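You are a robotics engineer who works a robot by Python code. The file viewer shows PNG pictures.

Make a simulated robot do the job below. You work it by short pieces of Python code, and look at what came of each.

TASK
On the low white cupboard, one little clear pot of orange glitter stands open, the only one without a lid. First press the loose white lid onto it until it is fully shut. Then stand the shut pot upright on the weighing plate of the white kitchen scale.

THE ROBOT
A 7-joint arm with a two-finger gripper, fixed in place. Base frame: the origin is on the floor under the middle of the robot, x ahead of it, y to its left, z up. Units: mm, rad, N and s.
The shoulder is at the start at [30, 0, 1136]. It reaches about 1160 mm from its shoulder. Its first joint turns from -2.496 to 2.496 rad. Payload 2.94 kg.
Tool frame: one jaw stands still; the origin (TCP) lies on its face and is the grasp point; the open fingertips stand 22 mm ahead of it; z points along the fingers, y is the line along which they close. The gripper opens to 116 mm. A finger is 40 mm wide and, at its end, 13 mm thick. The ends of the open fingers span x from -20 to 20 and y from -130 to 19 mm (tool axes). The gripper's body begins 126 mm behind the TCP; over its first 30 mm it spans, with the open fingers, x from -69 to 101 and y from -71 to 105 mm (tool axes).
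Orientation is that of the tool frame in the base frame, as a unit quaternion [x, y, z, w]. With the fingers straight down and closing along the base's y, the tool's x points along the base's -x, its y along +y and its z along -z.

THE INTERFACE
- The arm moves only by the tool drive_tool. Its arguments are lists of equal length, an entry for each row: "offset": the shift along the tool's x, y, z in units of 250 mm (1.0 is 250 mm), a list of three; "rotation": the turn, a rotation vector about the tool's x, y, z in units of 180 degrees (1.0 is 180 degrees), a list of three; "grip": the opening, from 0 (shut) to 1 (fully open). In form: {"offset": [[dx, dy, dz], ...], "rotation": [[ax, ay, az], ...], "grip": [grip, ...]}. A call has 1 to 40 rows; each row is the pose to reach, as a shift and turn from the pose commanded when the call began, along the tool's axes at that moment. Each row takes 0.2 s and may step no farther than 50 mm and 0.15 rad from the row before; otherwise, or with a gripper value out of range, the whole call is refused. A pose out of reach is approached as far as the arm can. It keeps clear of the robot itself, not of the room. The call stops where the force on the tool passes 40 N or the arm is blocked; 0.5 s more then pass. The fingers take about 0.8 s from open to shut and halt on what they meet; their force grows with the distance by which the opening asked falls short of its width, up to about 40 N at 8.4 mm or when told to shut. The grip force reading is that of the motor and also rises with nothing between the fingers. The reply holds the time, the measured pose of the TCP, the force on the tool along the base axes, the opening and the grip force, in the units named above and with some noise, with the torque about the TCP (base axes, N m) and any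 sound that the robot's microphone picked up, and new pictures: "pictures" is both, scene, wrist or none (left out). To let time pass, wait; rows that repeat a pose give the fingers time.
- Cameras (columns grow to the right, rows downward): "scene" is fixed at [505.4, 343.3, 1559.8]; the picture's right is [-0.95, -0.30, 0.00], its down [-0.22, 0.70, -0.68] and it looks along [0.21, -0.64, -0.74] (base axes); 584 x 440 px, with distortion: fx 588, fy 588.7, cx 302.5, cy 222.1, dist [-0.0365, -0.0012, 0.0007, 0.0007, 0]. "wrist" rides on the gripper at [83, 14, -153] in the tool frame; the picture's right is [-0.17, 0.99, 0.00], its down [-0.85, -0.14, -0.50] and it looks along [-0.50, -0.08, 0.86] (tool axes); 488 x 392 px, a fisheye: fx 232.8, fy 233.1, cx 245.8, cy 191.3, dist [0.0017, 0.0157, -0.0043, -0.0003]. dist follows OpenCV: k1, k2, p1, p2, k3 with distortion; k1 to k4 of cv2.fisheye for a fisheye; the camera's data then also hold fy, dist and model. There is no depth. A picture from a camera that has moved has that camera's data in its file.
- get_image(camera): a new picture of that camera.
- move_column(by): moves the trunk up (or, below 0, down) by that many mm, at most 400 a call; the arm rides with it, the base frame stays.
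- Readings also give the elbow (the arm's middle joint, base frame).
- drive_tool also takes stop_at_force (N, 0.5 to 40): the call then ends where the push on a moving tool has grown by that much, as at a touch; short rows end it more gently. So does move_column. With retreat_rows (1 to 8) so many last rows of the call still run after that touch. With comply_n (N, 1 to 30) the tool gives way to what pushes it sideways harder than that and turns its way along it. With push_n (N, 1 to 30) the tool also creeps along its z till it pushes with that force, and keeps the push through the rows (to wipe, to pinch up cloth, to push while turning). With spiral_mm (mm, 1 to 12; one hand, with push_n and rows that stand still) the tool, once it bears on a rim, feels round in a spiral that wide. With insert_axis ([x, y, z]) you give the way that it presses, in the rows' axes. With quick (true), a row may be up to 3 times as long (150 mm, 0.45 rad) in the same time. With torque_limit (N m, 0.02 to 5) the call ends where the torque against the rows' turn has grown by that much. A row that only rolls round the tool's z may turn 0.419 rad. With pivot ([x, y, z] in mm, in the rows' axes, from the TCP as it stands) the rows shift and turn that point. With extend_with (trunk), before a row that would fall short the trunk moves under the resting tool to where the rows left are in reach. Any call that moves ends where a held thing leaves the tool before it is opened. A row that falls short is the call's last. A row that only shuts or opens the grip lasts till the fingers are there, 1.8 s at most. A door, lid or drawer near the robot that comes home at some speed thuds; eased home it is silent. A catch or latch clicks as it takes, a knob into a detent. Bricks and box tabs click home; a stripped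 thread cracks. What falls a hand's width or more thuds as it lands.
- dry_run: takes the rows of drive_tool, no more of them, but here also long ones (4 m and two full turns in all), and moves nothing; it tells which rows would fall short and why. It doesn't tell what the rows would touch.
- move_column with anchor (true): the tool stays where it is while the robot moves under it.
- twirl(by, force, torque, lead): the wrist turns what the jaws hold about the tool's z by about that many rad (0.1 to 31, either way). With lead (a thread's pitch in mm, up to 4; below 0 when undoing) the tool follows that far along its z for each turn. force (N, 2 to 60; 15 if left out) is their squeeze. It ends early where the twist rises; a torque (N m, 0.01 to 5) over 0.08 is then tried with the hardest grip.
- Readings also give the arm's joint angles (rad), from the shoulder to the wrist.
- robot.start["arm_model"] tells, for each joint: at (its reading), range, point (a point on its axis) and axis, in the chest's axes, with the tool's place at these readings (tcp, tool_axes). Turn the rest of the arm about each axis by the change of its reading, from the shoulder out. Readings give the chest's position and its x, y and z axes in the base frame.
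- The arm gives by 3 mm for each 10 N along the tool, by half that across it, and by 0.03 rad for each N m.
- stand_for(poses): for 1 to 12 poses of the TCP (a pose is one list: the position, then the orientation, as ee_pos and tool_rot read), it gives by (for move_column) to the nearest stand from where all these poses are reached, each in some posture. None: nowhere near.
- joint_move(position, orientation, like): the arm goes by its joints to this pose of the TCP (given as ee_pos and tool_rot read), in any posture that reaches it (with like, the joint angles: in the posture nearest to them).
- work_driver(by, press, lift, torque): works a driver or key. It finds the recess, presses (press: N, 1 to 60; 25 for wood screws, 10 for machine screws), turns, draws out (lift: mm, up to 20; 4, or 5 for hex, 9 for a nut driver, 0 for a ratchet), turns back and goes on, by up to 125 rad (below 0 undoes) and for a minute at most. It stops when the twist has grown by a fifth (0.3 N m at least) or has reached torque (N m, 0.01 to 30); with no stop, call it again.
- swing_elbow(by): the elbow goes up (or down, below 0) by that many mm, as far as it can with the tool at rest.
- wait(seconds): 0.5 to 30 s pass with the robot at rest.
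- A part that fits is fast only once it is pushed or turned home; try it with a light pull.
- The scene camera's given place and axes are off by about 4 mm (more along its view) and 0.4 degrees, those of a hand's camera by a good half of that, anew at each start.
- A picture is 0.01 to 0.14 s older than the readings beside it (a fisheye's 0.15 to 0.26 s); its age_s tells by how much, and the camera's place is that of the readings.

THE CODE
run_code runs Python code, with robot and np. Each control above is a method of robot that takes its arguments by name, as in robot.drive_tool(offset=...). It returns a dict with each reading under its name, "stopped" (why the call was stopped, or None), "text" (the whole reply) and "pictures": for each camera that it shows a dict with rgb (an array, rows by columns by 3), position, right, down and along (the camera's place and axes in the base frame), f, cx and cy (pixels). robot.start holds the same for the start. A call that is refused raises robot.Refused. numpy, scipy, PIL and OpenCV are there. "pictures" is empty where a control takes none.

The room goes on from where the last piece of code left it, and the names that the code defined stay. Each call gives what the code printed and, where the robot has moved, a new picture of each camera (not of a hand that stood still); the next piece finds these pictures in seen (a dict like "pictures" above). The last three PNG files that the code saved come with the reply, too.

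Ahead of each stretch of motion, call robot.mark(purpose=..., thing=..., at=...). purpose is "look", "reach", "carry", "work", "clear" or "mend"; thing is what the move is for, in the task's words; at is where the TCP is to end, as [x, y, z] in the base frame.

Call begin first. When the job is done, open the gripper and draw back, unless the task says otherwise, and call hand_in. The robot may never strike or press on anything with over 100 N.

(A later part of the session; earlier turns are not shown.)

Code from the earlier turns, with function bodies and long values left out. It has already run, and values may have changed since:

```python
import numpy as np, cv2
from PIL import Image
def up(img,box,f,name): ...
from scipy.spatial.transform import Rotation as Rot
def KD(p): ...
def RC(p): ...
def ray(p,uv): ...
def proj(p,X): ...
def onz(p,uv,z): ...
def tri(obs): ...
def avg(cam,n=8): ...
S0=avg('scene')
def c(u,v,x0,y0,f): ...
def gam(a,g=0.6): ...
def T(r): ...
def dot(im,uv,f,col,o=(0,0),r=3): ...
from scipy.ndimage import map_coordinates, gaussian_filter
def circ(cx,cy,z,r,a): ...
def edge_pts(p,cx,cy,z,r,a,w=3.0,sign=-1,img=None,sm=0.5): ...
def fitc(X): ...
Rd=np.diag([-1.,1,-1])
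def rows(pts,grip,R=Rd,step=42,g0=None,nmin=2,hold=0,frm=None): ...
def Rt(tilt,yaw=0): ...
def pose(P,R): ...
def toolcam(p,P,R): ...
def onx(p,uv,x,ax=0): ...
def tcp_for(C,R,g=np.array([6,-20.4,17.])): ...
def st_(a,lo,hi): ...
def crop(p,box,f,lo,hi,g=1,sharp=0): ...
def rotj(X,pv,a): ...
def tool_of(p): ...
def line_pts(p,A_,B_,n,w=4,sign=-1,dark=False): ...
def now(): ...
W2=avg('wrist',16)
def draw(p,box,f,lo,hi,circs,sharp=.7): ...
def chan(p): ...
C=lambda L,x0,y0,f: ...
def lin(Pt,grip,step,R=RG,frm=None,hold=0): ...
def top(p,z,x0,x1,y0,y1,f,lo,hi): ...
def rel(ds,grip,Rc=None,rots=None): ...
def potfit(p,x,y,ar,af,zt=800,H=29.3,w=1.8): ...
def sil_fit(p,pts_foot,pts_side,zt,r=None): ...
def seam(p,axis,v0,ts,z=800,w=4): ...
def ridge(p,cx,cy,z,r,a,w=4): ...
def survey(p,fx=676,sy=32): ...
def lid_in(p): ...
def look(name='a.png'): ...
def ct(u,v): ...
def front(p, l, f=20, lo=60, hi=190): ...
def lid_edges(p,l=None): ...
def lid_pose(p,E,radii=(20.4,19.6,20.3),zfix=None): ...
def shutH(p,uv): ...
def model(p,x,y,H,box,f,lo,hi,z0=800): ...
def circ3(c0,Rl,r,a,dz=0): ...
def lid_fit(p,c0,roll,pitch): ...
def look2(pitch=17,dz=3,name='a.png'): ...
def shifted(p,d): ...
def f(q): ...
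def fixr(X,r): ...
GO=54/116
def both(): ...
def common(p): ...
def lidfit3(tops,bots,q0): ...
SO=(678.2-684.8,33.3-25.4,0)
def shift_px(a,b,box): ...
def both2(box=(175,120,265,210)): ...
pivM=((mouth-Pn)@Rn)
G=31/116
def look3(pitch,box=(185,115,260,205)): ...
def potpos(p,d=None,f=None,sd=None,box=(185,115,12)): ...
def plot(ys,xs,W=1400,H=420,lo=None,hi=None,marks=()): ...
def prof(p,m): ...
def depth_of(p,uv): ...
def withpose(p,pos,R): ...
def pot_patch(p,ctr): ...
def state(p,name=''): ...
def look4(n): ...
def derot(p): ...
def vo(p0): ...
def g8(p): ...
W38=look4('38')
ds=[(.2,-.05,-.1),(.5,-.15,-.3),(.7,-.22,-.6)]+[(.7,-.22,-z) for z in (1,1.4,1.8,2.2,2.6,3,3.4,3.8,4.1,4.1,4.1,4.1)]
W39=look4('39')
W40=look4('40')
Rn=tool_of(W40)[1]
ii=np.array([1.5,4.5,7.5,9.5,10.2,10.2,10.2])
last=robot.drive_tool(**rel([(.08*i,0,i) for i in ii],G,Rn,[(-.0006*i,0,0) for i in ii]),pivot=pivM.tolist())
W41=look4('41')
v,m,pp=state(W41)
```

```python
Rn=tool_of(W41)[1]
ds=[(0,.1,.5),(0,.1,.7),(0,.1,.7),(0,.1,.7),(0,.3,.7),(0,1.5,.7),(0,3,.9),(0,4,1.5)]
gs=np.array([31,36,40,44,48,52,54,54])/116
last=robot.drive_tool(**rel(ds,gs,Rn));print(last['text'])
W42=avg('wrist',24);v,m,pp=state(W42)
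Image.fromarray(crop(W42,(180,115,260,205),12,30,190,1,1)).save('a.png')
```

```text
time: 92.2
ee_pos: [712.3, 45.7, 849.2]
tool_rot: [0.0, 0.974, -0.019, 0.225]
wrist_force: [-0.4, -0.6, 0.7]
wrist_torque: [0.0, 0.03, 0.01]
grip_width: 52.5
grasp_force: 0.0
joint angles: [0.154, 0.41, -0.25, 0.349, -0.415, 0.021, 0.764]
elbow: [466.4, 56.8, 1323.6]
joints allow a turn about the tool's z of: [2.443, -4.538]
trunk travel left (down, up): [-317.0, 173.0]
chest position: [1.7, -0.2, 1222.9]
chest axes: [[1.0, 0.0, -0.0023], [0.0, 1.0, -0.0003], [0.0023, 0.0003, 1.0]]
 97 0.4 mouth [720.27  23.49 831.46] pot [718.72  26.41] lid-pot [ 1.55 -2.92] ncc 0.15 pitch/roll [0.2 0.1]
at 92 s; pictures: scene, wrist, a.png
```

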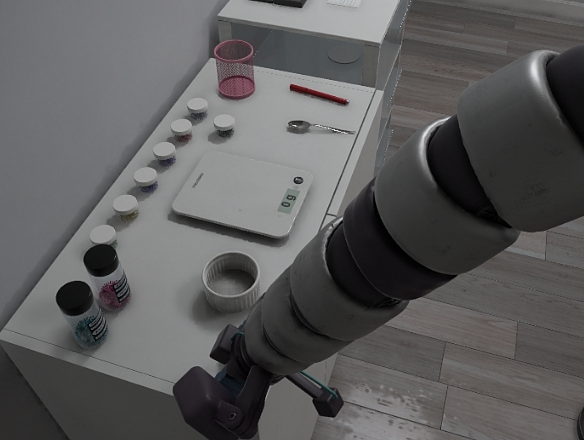

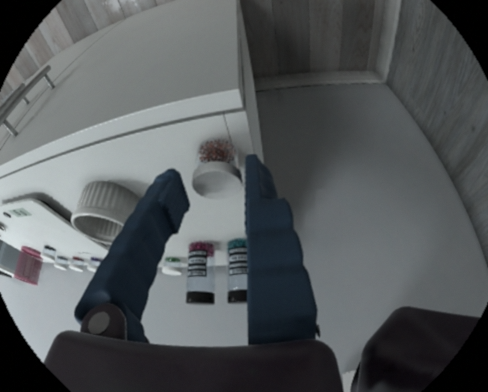

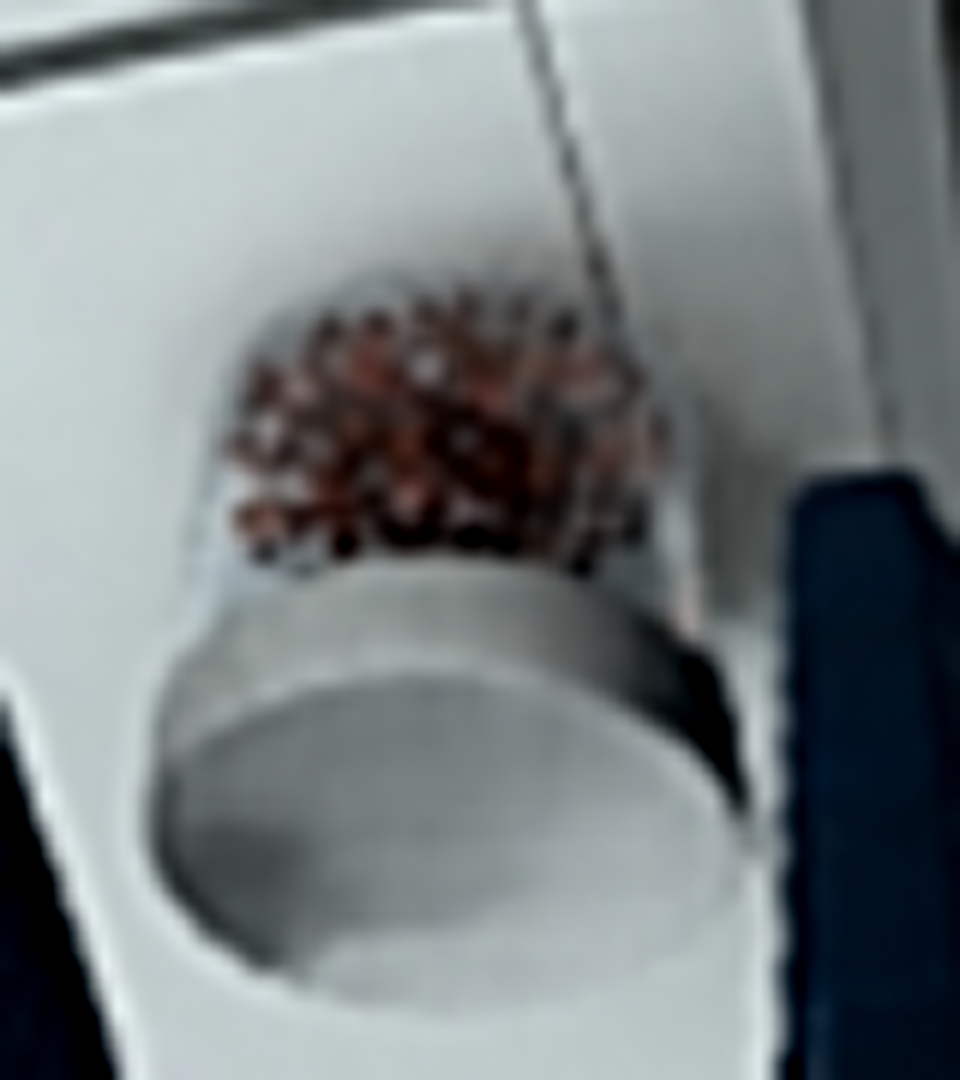

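```python
Pn=np.array([712.2,44.5,849.2]);Rn=tool_of(W42)[1]
r=rows([Pn+(0,2,40),(715,35,890),(716.5,13.5,877)],54/116,R=Rt(0),frm=(Pn,Rn),step=10)
N=len(r['grip']);rv=np.array(r['rotation'][-1]);w=np.clip((np.arange(1,N+1)-2)/(N-2),0,1);w=3*w**2-2*w**3
r['rotation']=(w[:,None]*rv).tolist();print(N,(np.array(r['offset'])*250@Rn.T+Pn).round(0).tolist(),w.round(2))
for k in r: r[k]=r[k]+[r[k][-1]]*2
last=robot.drive_tool(**r);print(last['text'])
W43=avg('wrist',24);S43=avg('scene',24);print(tool_of(W43)[0],Rot.from_matrix(tool_of(W43)[1]@Rd.T).as_rotvec())
Image.fromarray(crop(W43,(205,115,295,205),11,20,190,1,1)).save('a.png')
Image.fromarray(crop(S43,(190,350,255,410),16,25,160,.9,.5)).save('b.png')
```

```text
10 [[712.0, 45.0, 851.0], [712.0, 45.0, 856.0], [712.0, 45.0, 863.0], [713.0, 44.0, 871.0], [713.0, 41.0, 880.0], [714.0, 34.0, 884.0], [715.0, 25.0, 883.0], [716.0, 19.0, 880.0], [716.0, 15.0, 878.0], [716.0, 14.0, 877.0]] [0.   0.   0.04 0.16 0.32 0.5  0.68 0.84 0.96 1.  ]
time: 95.0
ee_pos: [714.7, 13.8, 876.5]
tool_rot: [0.0, 1.0, 0.002, -0.002]
wrist_force: [-0.3, 0.8, -0.4]
mean force: [0.05, -0.31, 0.16]
wrist_torque: [0.02, -0.01, -0.03]
grip_width: 52.5
grasp_force: 0.1
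joint angles: [-0.276, 0.501, 0.182, 0.11, -0.019, 0.398, -0.079]
elbow: [517.7, 29.8, 1302.8]
joints allow a turn about the tool's z of: [3.142, -3.142]
trunk travel left (down, up): [-317.0, 173.0]
chest position: [2.0, -0.2, 1222.9]
chest axes: [[1.0, 0.0, -0.0026], [0.0, 1.0, -0.0002], [0.0026, 0.0002, 1.0]]
[716.1618221   13.58805382 875.80968408] [0.0043215  0.00158422 0.00031916]
at 95 s; pictures: scene, wrist, a.png, b.png
```

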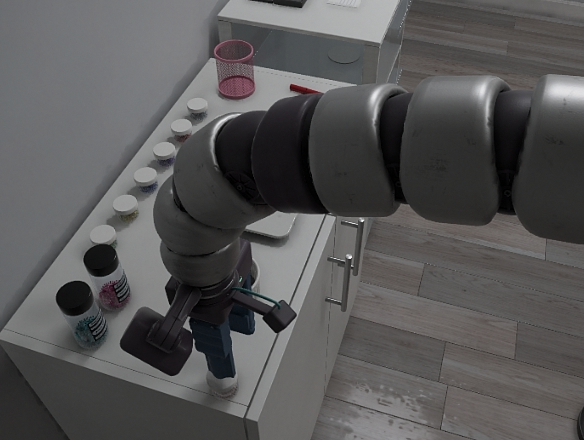

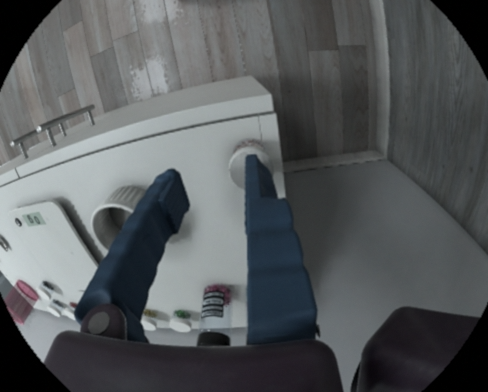

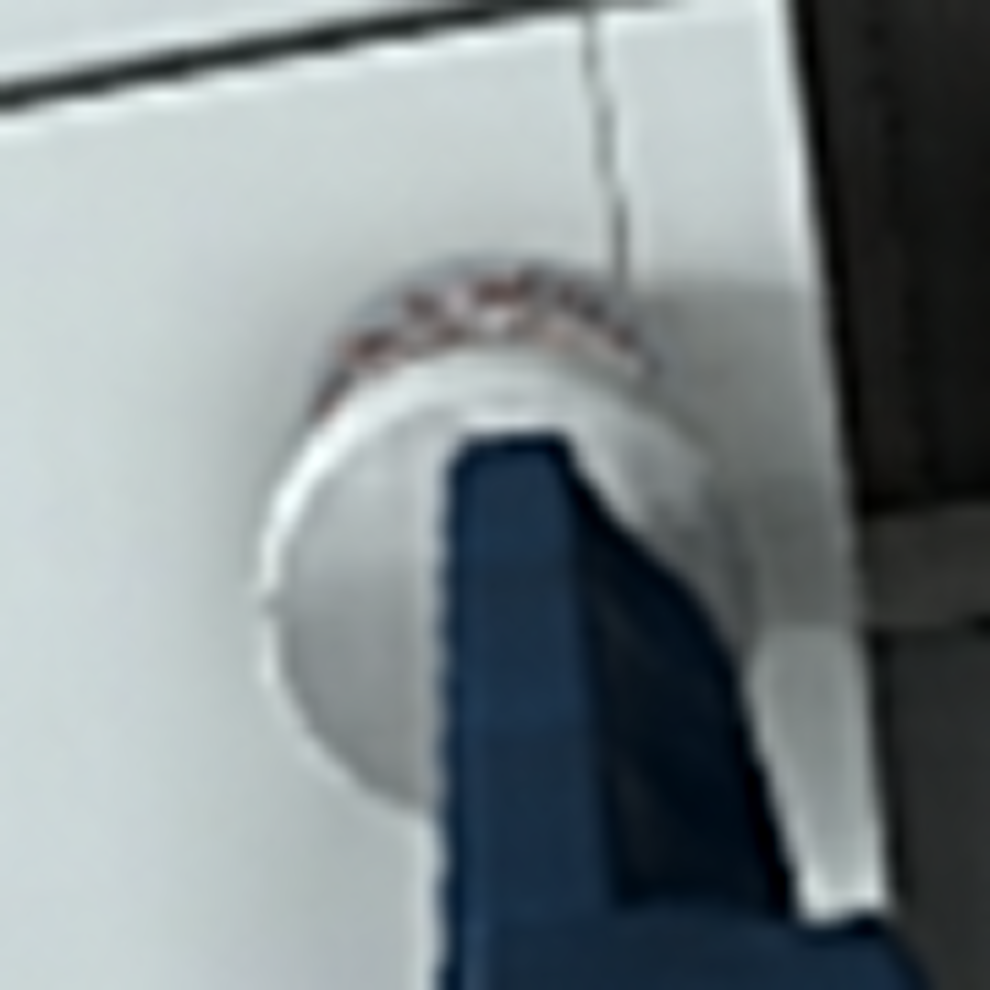

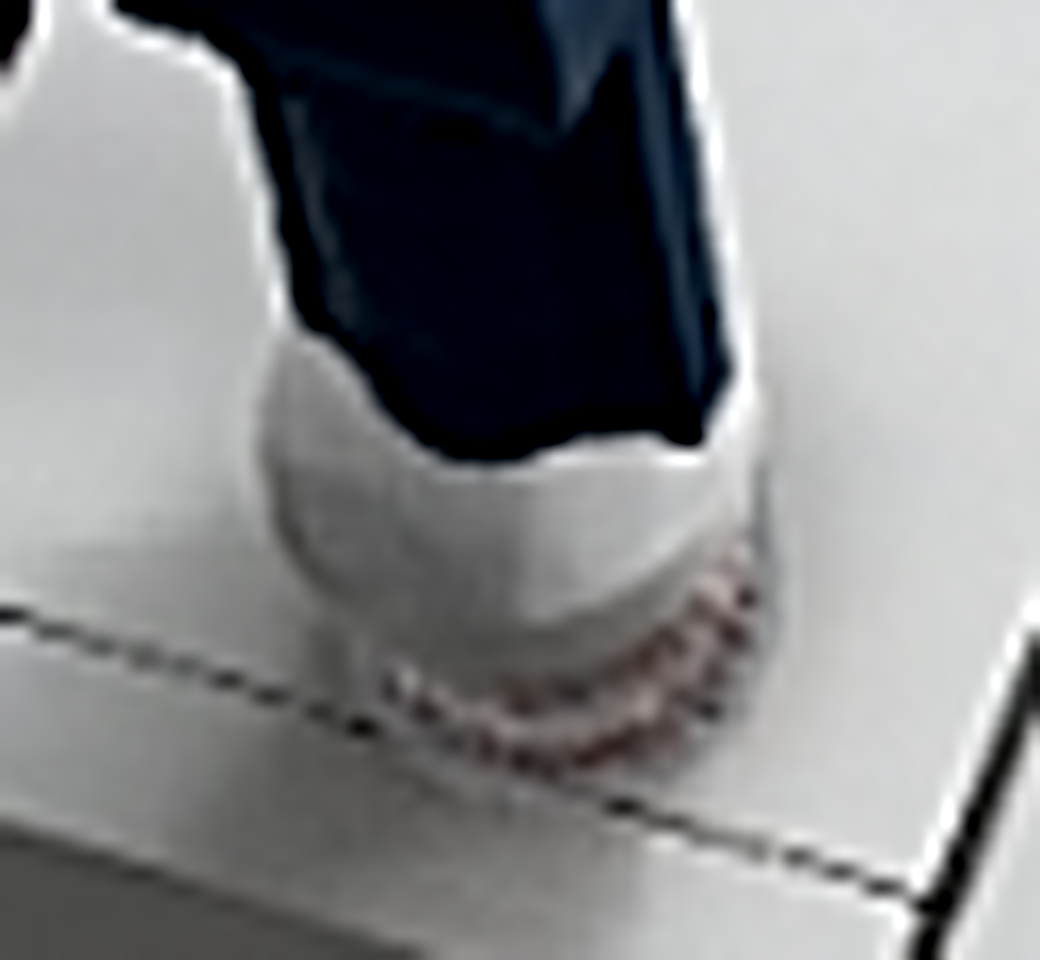

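```python
def common(p):
    fx=np.median(seam(p,0,678,np.arange(-60,25,10),w=6));sy=np.median(seam(p,1,33,[683,686,689,692,696,700]));print(fx,sy)
    return shifted(p,(678.2-fx,33.3-sy,0))
W43c=common(shifted(W43,(0,0,.7)));S43c=shifted(S43,SO)
lw=C([(265,600),(275,680),(315,755),(370,797),(420,812),(280,520),(330,445),(400,398),(490,380),(580,393),(660,435),(730,520),(755,600)],205,115,11)
ls=C([(283,335),(258,410),(265,500),(305,575),(380,622),(470,635),(560,617),(640,580),(705,525),(742,455)],190,350,16)
for z in (839,840): print(z,fitc(onz(W43c,lw,z))[0].round(2),fitc(onz(S43c,ls,z))[0].round(2))
print('pot w',fixr(onz(W43c,C([(330,350),(385,285),(440,260),(505,251),(570,263),(630,295)],205,115,11),800),18.7))
print('pot s',fixr(onz(S43c,C([(780,570),(775,650),(735,735),(670,788),(580,808),(480,800),(400,760)],190,350,16),800),18.7))
print('low view',lid_fit(v,onz(v,c(450,835,180,115,12),839.6),0,0));potpos(v,[(330,330),(378,322),(465,303)],box=(180,115,12))
print(tool_of(W43c)[0])
```

```text
679.6 32.150000000000006
839 [719.98  18.58  20.2 ] [720.3   19.87  20.63]
840 [719.52  18.63  20.09] [720.    20.33  20.6 ]
pot w [719.56  19.23]
pot s [718.96  18.24]
low view (array([719.57,  19.11, 839.6 ]), array([0.2 , 0.71]), np.float64(1.0), np.float64(0.43))
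dots [719.23  19.14]
[714.7618221   14.73805382 876.50968408]
at 95 s; pictures: none, as the robot has not moved
```

```python
robot.mark(purpose='work',thing='white lid on the pot of orange glitter',at=[717,14,853])
Rn=tool_of(W43)[1]
ds=[(.3,.1,-2.5),(.9,.3,-7),(1.4,.5,-11),(1.5,.5,-13.5),(1.5,.5,-15),(1.5,.5,-16.2)]+[(1.5-.08*i,.5,-16.2-i) for i in (1.5,3.5,5.5,7.5,9.5,11.3,12.8,13.8,13.8,13.8,13.8)]
rs=[(-.004*a,.006*a,0) for a in [.2,.6,1]+[1]*(len(ds)-3)]
last=robot.drive_tool(**rel(ds,GO,Rn,rs),pivot=[0,4,21],stop_at_force=38);print(last['text'])
def both3():
    w=avg('wrist',24);s_=avg('scene',24);print(tool_of(w)[0].round(1),Rot.from_matrix(tool_of(w)[1]@Rd.T).as_rotvec().round(4))
    Image.fromarray(crop(w,(205,115,295,205),11,20,190,1,1)).save('a.png')
    Image.fromarray(crop(s_,(190,350,255,410),16,25,160,.9,.5)).save('b.png');return w,s_
W44,S44=both3()
```

```text
time: 98.6
ee_pos: [718.5, 14.6, 860.2]
tool_rot: [-0.001, 1.0, -0.001, -0.004]
wrist_force: [-2.3, 0.7, 32.1]
mean force: [-1.62, -0.29, 32.39]
wrist_torque: [0.11, 0.17, 0.02]
grip_width: 52.5
grasp_force: 0.0
joint angles: [-0.265, 0.527, 0.168, 0.084, 0.002, 0.41, -0.075]
elbow: [519.1, 25.3, 1277.8]
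joints allow a turn about the tool's z of: [3.142, -3.142]
trunk travel left (down, up): [-317.0, 173.0]
chest position: [0.3, 1.2, 1222.9]
chest axes: [[1.0, 0.0, -0.0003], [0.0, 1.0, -0.0001], [0.0003, 0.0001, 1.0]]
[719.1  14.7 858.1] [-0.0032  0.0072  0.0016]
at 99 s; pictures: scene, wrist, a.png, b.png
```

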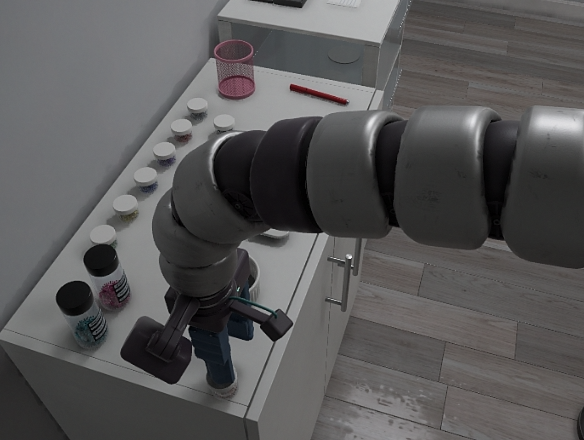

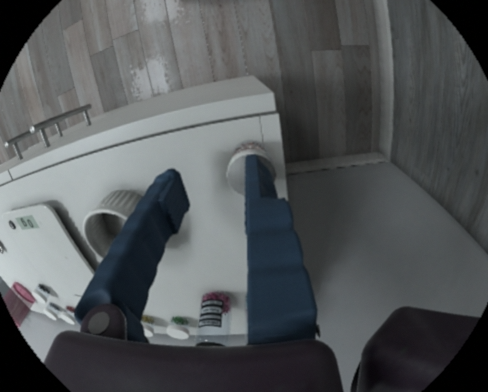

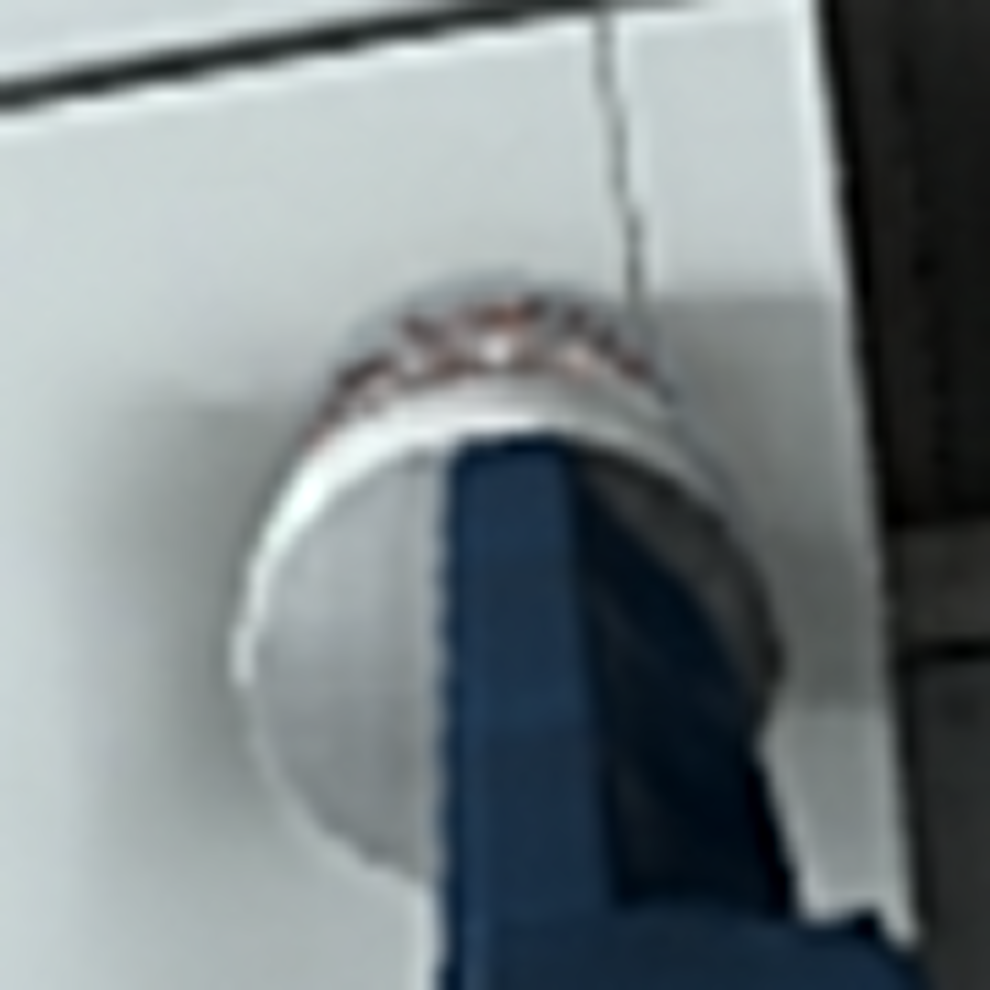

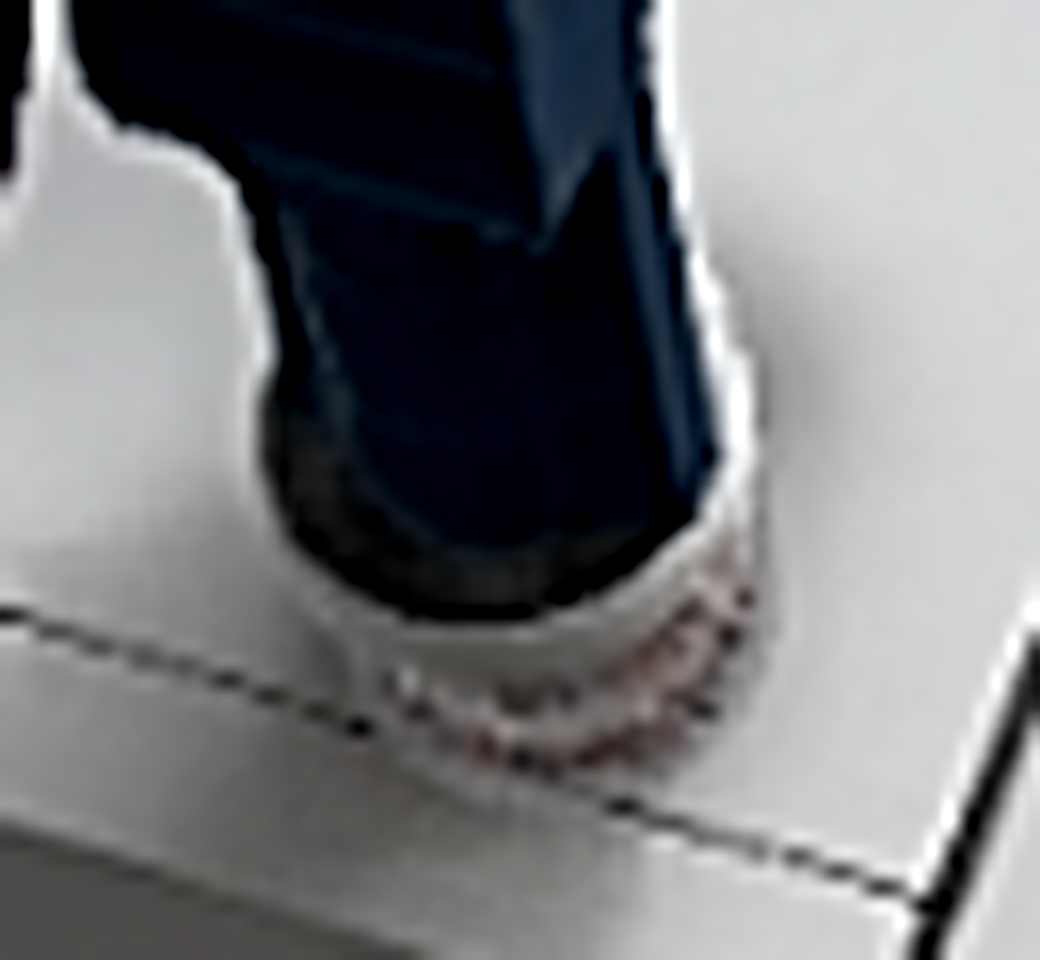

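```python
Rn=tool_of(W44)[1]
ds=[(-.3,0,-1.2),(-.6,0,-2.2)]+[(-.7,0,-2.6)]*8
rs=[(0,a,0) for a in (0,-.004,-.009,-.009,0,.01,.016,.016,.008,.004)]
last=robot.drive_tool(**rel(ds,GO,Rn,rs),pivot=[-1,4,21]);print(last['text'])
W45,S45=both3()
```

```text
time: 100.8
ee_pos: [718.4, 15.1, 860.0]
tool_rot: [0.0, 1.0, 0.003, -0.003]
wrist_force: [-0.9, -0.9, 37.9]
wrist_torque: [0.07, 0.14, 0.05]
grip_width: 52.5
grasp_force: 0.1
joint angles: [-0.26, 0.529, 0.168, 0.084, 0.009, 0.41, -0.079]
elbow: [522.0, 26.6, 1276.8]
joints allow a turn about the tool's z of: [3.142, -3.142]
trunk travel left (down, up): [-317.0, 173.0]
chest position: [-0.0, 1.1, 1223.0]
chest axes: [[1.0, 0.0, 0.0], [0.0, 1.0, 0.0], [0.0, 0.0, 1.0]]
[717.7  14.7 858.6] [0.0057 0.0036 0.0008]
at 101 s; pictures: scene, wrist, a.png, b.png
```

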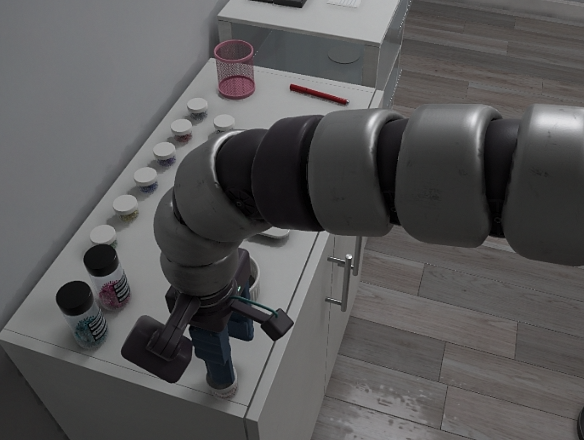

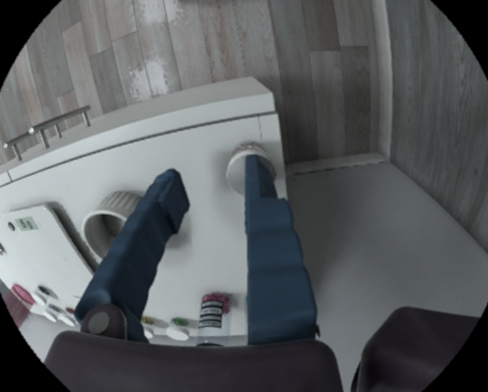

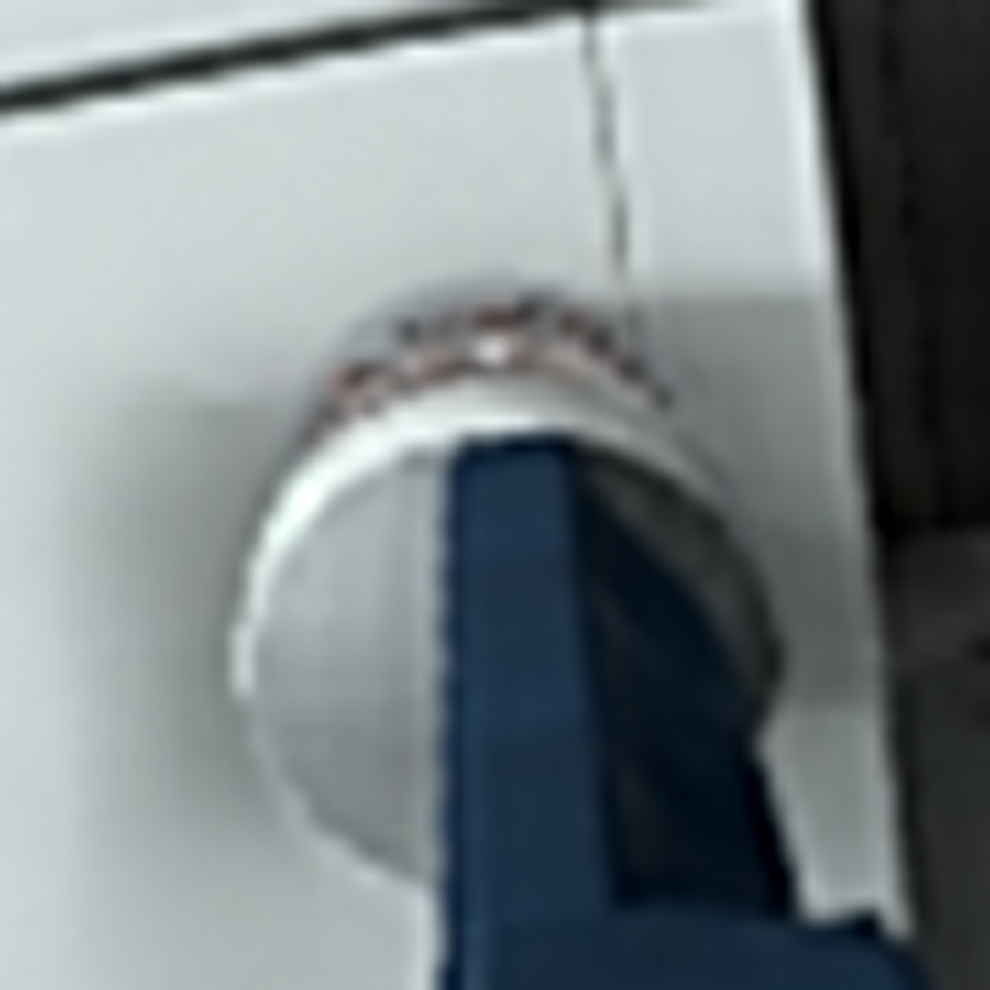

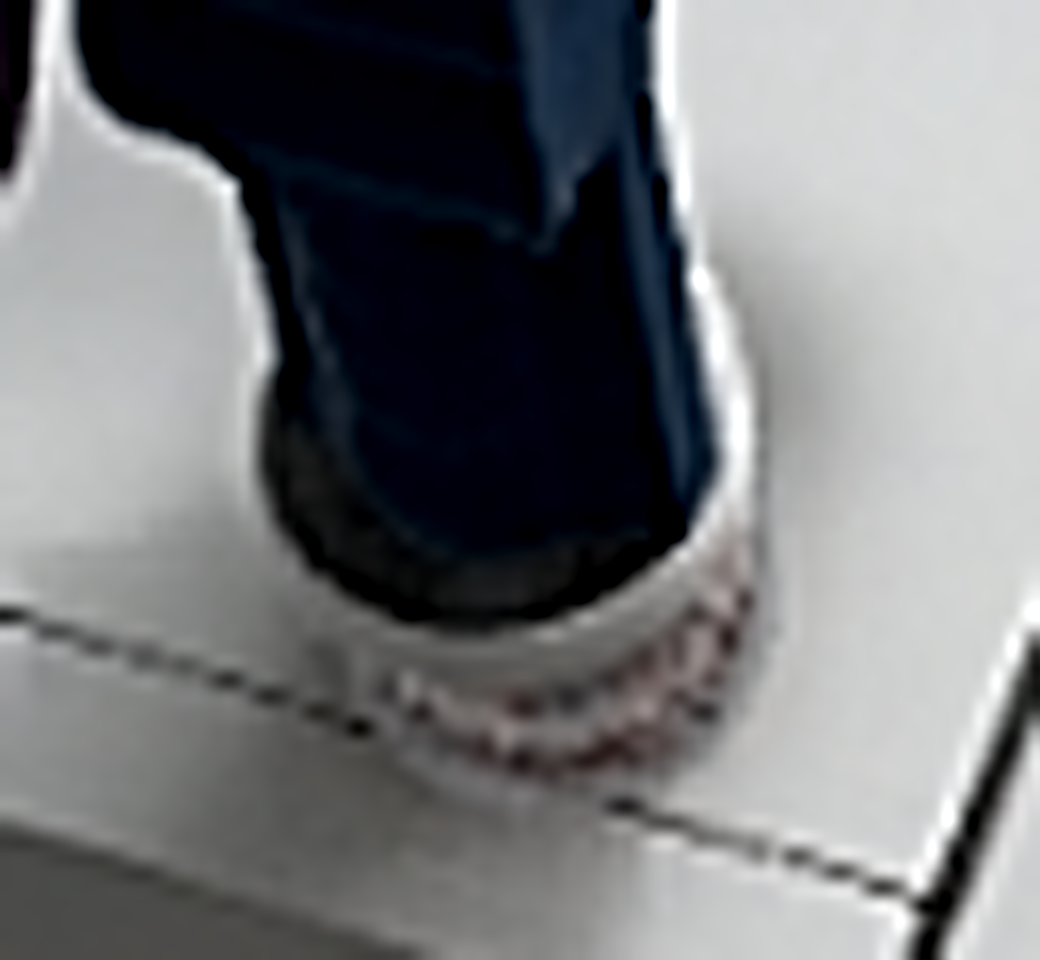

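```python
S0c=shifted(S0,SO);S45c=shifted(S45,SO)
def front2(p,l,f=14,z0=-28,z1=30,w=28):
    d=l[:2]-p['position'][:2];d/=np.linalg.norm(d);n=np.array([d[1],-d[0],0]);v=l-p['position'];v/=np.linalg.norm(v);u=np.cross(n,v)
    u*=np.sign(u[2]);zs=np.arange(z1,z0,-1/f);ts=np.arange(-w,w,1/f)
    Z,Tt=np.meshgrid(zs,ts,indexing='ij');X=l+Tt[...,None]*n+Z[...,None]*u
    uv=proj(p,X.reshape(-1,3)).reshape(*Z.shape,2)
    return np.stack([map_coordinates(p['f32'][...,k],[uv[...,1],uv[...,0]],order=3) for k in range(3)],-1),n
ims=[]
for p,l,lo,hi in ((S0c,(753.1,18.8,815),70,140),(S43c,(719.3,19.2,815),50,150),(S45c,(719.3,19.2,815),40,150)):
    a,n=front2(p,np.array(l),9,-32,36);im=st_(a,lo,hi).copy()
    for t in (-20.6,-19,0,19,20.6): im[::8,int((t+28)*9)]=(255,0,0)
    ims.append(im)
print(n);Image.fromarray(np.hstack(ims)).save('a.png')
ims=[]
for p,l,lo,hi in ((shifted(W2,(0,-.9,0)),(753.3,19.1,815),70,190),(W43c,(719.3,19.2,815),50,190),(v,(719.3,19.2,815),50,190)):
    a,n=front2(p,np.array(l),9,-32,36);im=st_(a,lo,hi).copy()
    for t in (-22,-19,0,19,22): im[::8,int((t+28)*9)]=(255,0,0)
    ims.append(im)
print(n);Image.fromarray(np.hstack(ims)).save('b.png')
```

```text
[-0.83301407 -0.55325181  0.        ]
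[-0.28173134 -0.95949333  0.        ]
at 101 s; pictures: a.png, b.png
```

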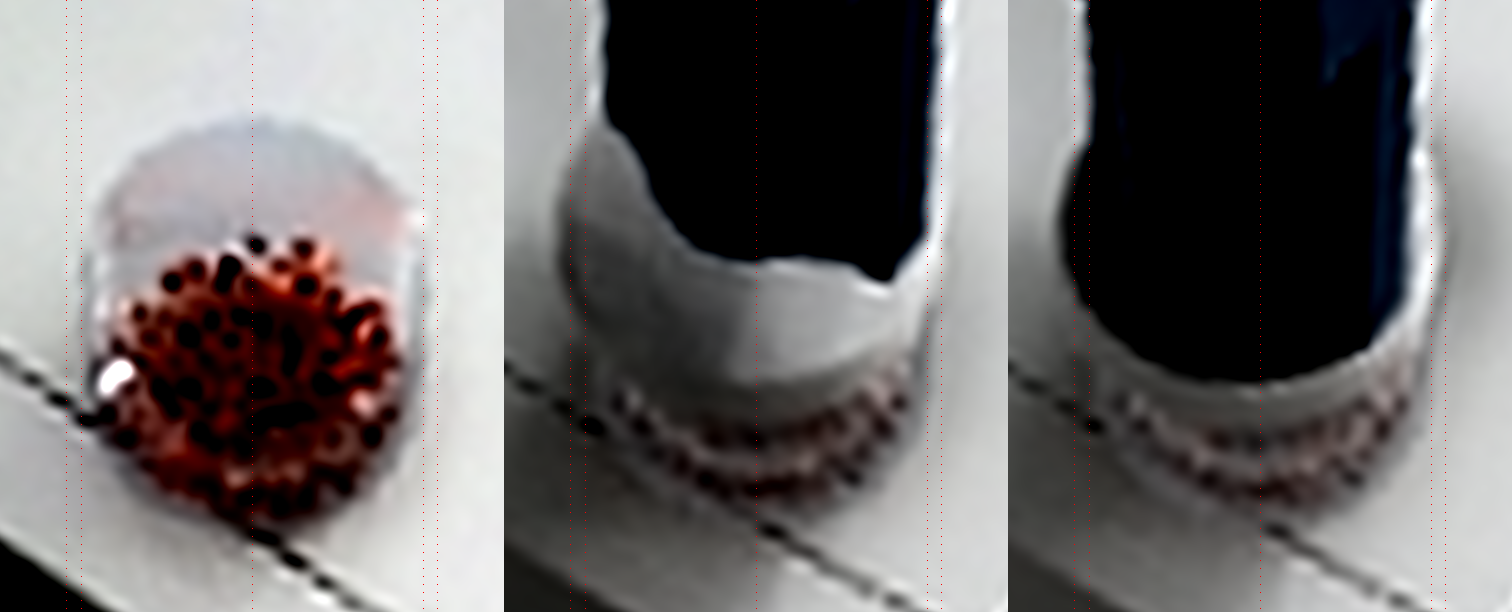

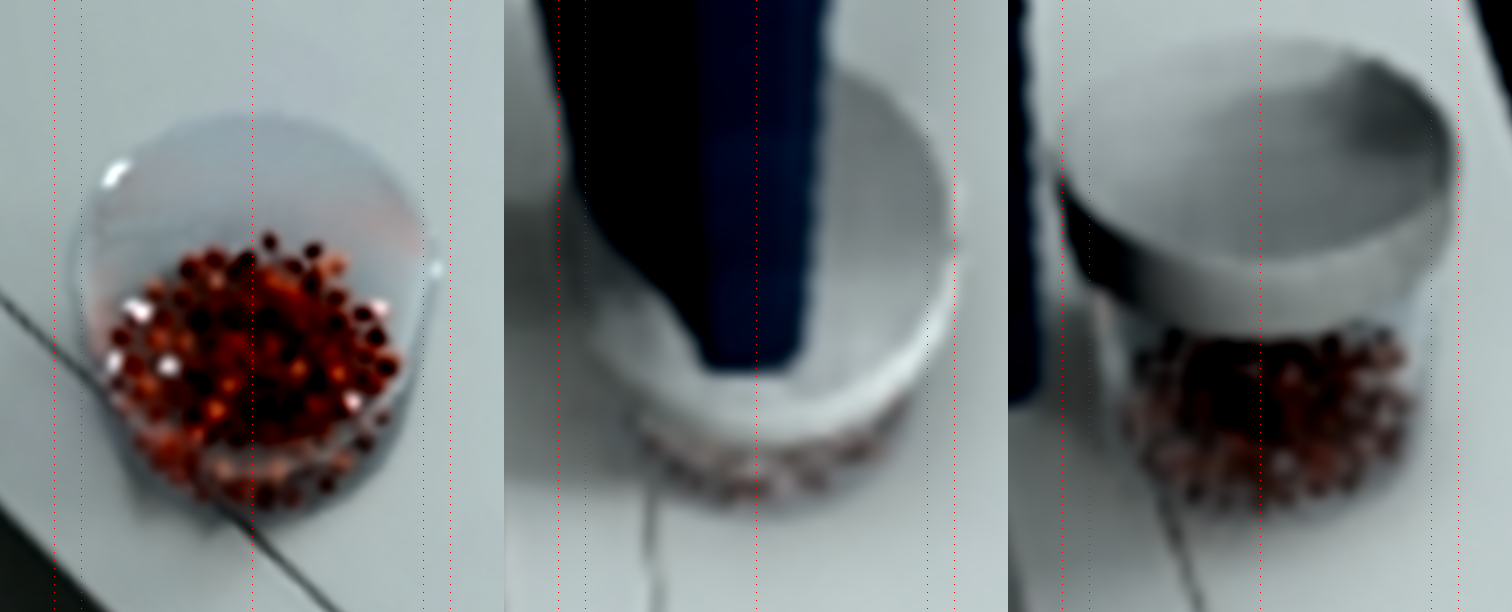

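```python
robot.mark(purpose='mend',thing='loose white lid on the pot of orange glitter',at=[720,40,849])
Rn=tool_of(W45)[1]
# commanded now: about (715.5,14.3,843.9)
ds=[(.2,0,2.5),(.7,0,7),(1.2,0,12),(1.5,0,16),(1.8,0,20),(2.2,2,23.5),(3,9,26),(3.8,18,26),(4.4,26,24),(4.6,29.5,20),(4.6,29.5,15.5),(4.6,29,11.5),(4.6,28.5,9),(4.6,28.5,9),(4.6,28.5,9)]
rs=[(0,-.009*min(1,i/6),0) for i in range(1,len(ds)+1)]
last=robot.drive_tool(**rel(ds,GO,Rn,rs));print(last['text'])
def both4(box=(175,120,265,215)):
    w=avg('wrist',24);s_=avg('scene',24);print(tool_of(w)[0].round(1),Rot.from_matrix(tool_of(w)[1]@Rd.T).as_rotvec().round(4))
    Image.fromarray(crop(w,box,11,20,190,1,1)).save('a.png')
    Image.fromarray(crop(s_,(190,350,255,410),16,25,160,.9,.5)).save('b.png');return w,s_
W46,S46=both4()
```

```text
time: 104.0
ee_pos: [718.6, 42.8, 853.2]
tool_rot: [-0.001, 1.0, 0.0, -0.001]
wrist_force: [-0.7, 0.1, 0.3]
mean force: [0.48, 0.19, -0.08]
wrist_torque: [0.02, -0.03, -0.04]
grip_width: 52.5
grasp_force: 0.1
joint angles: [-0.278, 0.525, 0.15, 0.093, 0.002, 0.398, -0.023]
elbow: [517.9, 43.9, 1273.2]
joints allow a turn about the tool's z of: [2.967, -3.142]
trunk travel left (down, up): [-317.0, 173.0]
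chest position: [3.0, 0.3, 1222.8]
chest axes: [[1.0, 0.0, -0.0026], [0.0, 1.0, -0.0003], [0.0026, 0.0003, 1.0]]
[721.4  41.9 852.2] [-0.0022 -0.0012 -0.0005]
at 104 s; pictures: scene, wrist, a.png, b.png
```

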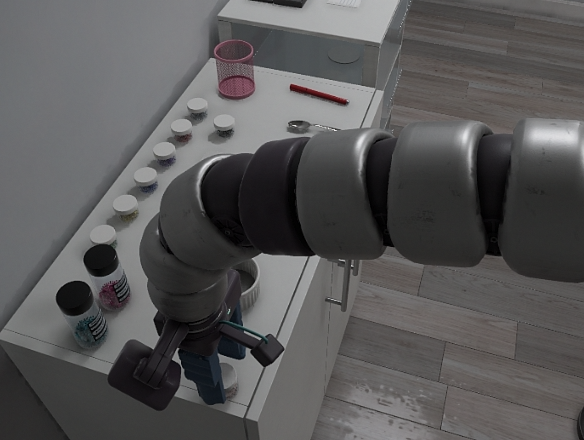

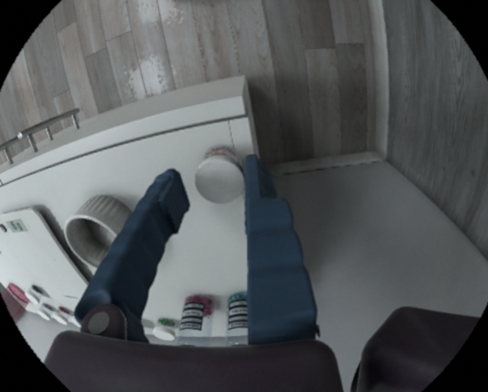

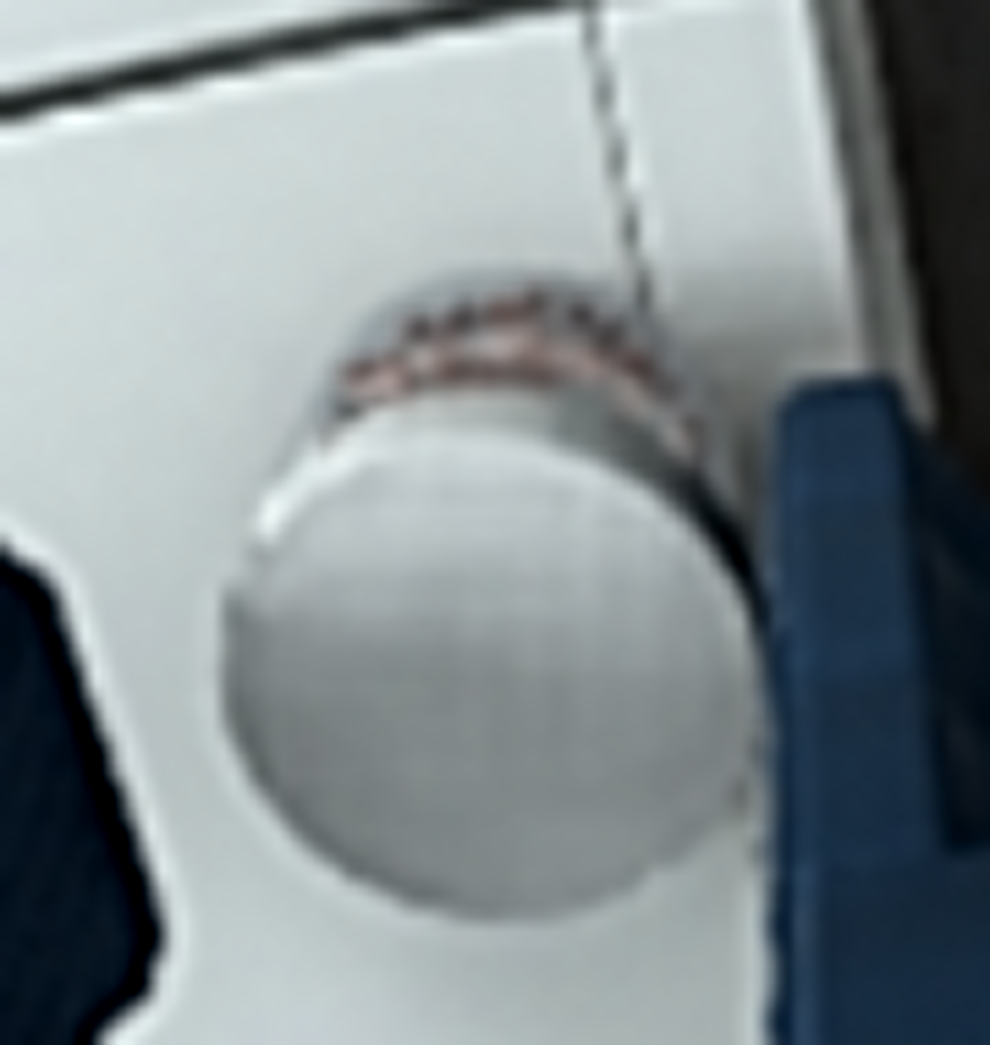

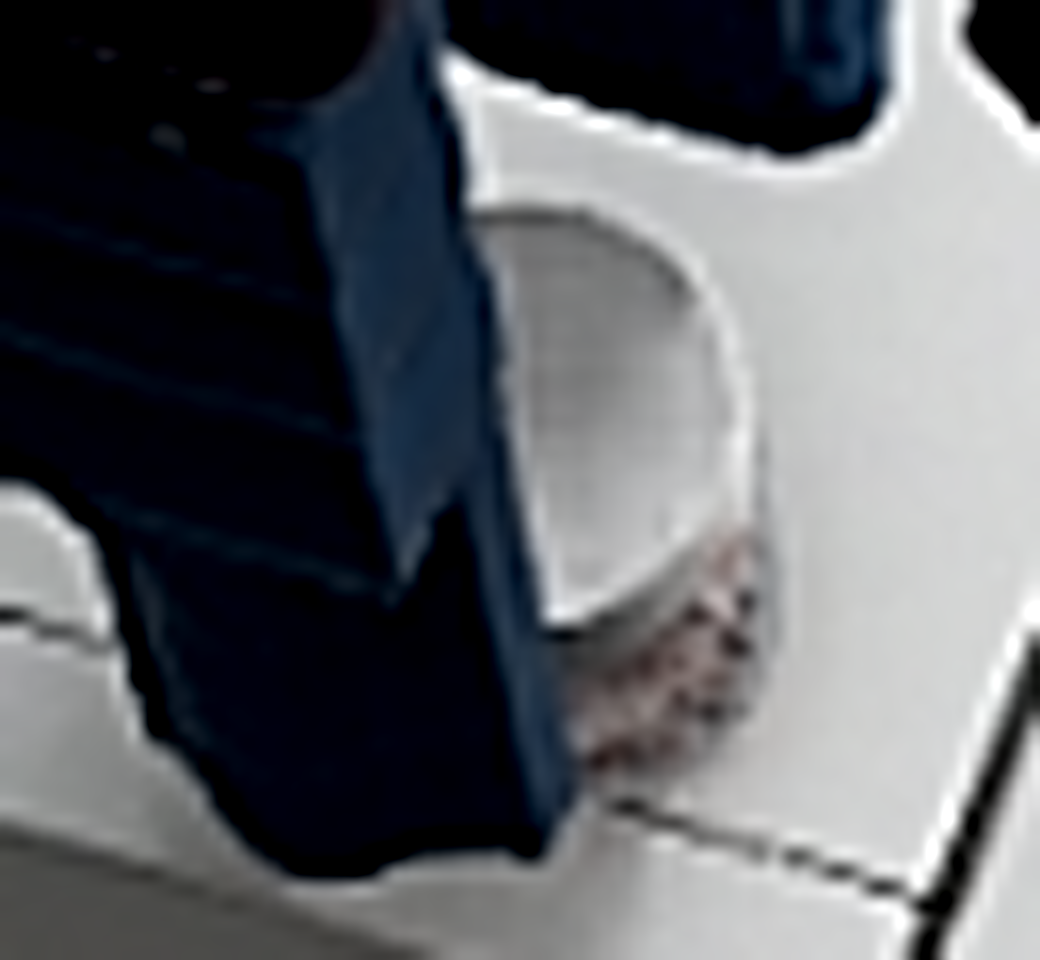

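```python
import inspect
print(now())
```

```text
(array([721.37153309,  41.91488665, 852.22892818]), array([[-9.99999193e-01,  5.01538014e-04,  1.16746157e-03],
       [ 4.98914187e-04,  9.99997352e-01, -2.24667022e-03],
       [-1.16858527e-03, -2.24608595e-03, -9.99996795e-01]]))
at 104 s; pictures: none, as the robot has not moved
```

```python
W47,S47=both4()
Image.fromarray(np.hstack([cv2.resize(W47['rgb'],(548,440)),S47['rgb']])).save('c.png')
```

```text
[721.4  41.9 852.2] [-0.0022 -0.0012 -0.0005]
at 104 s; pictures: a.png, b.png, c.png
```

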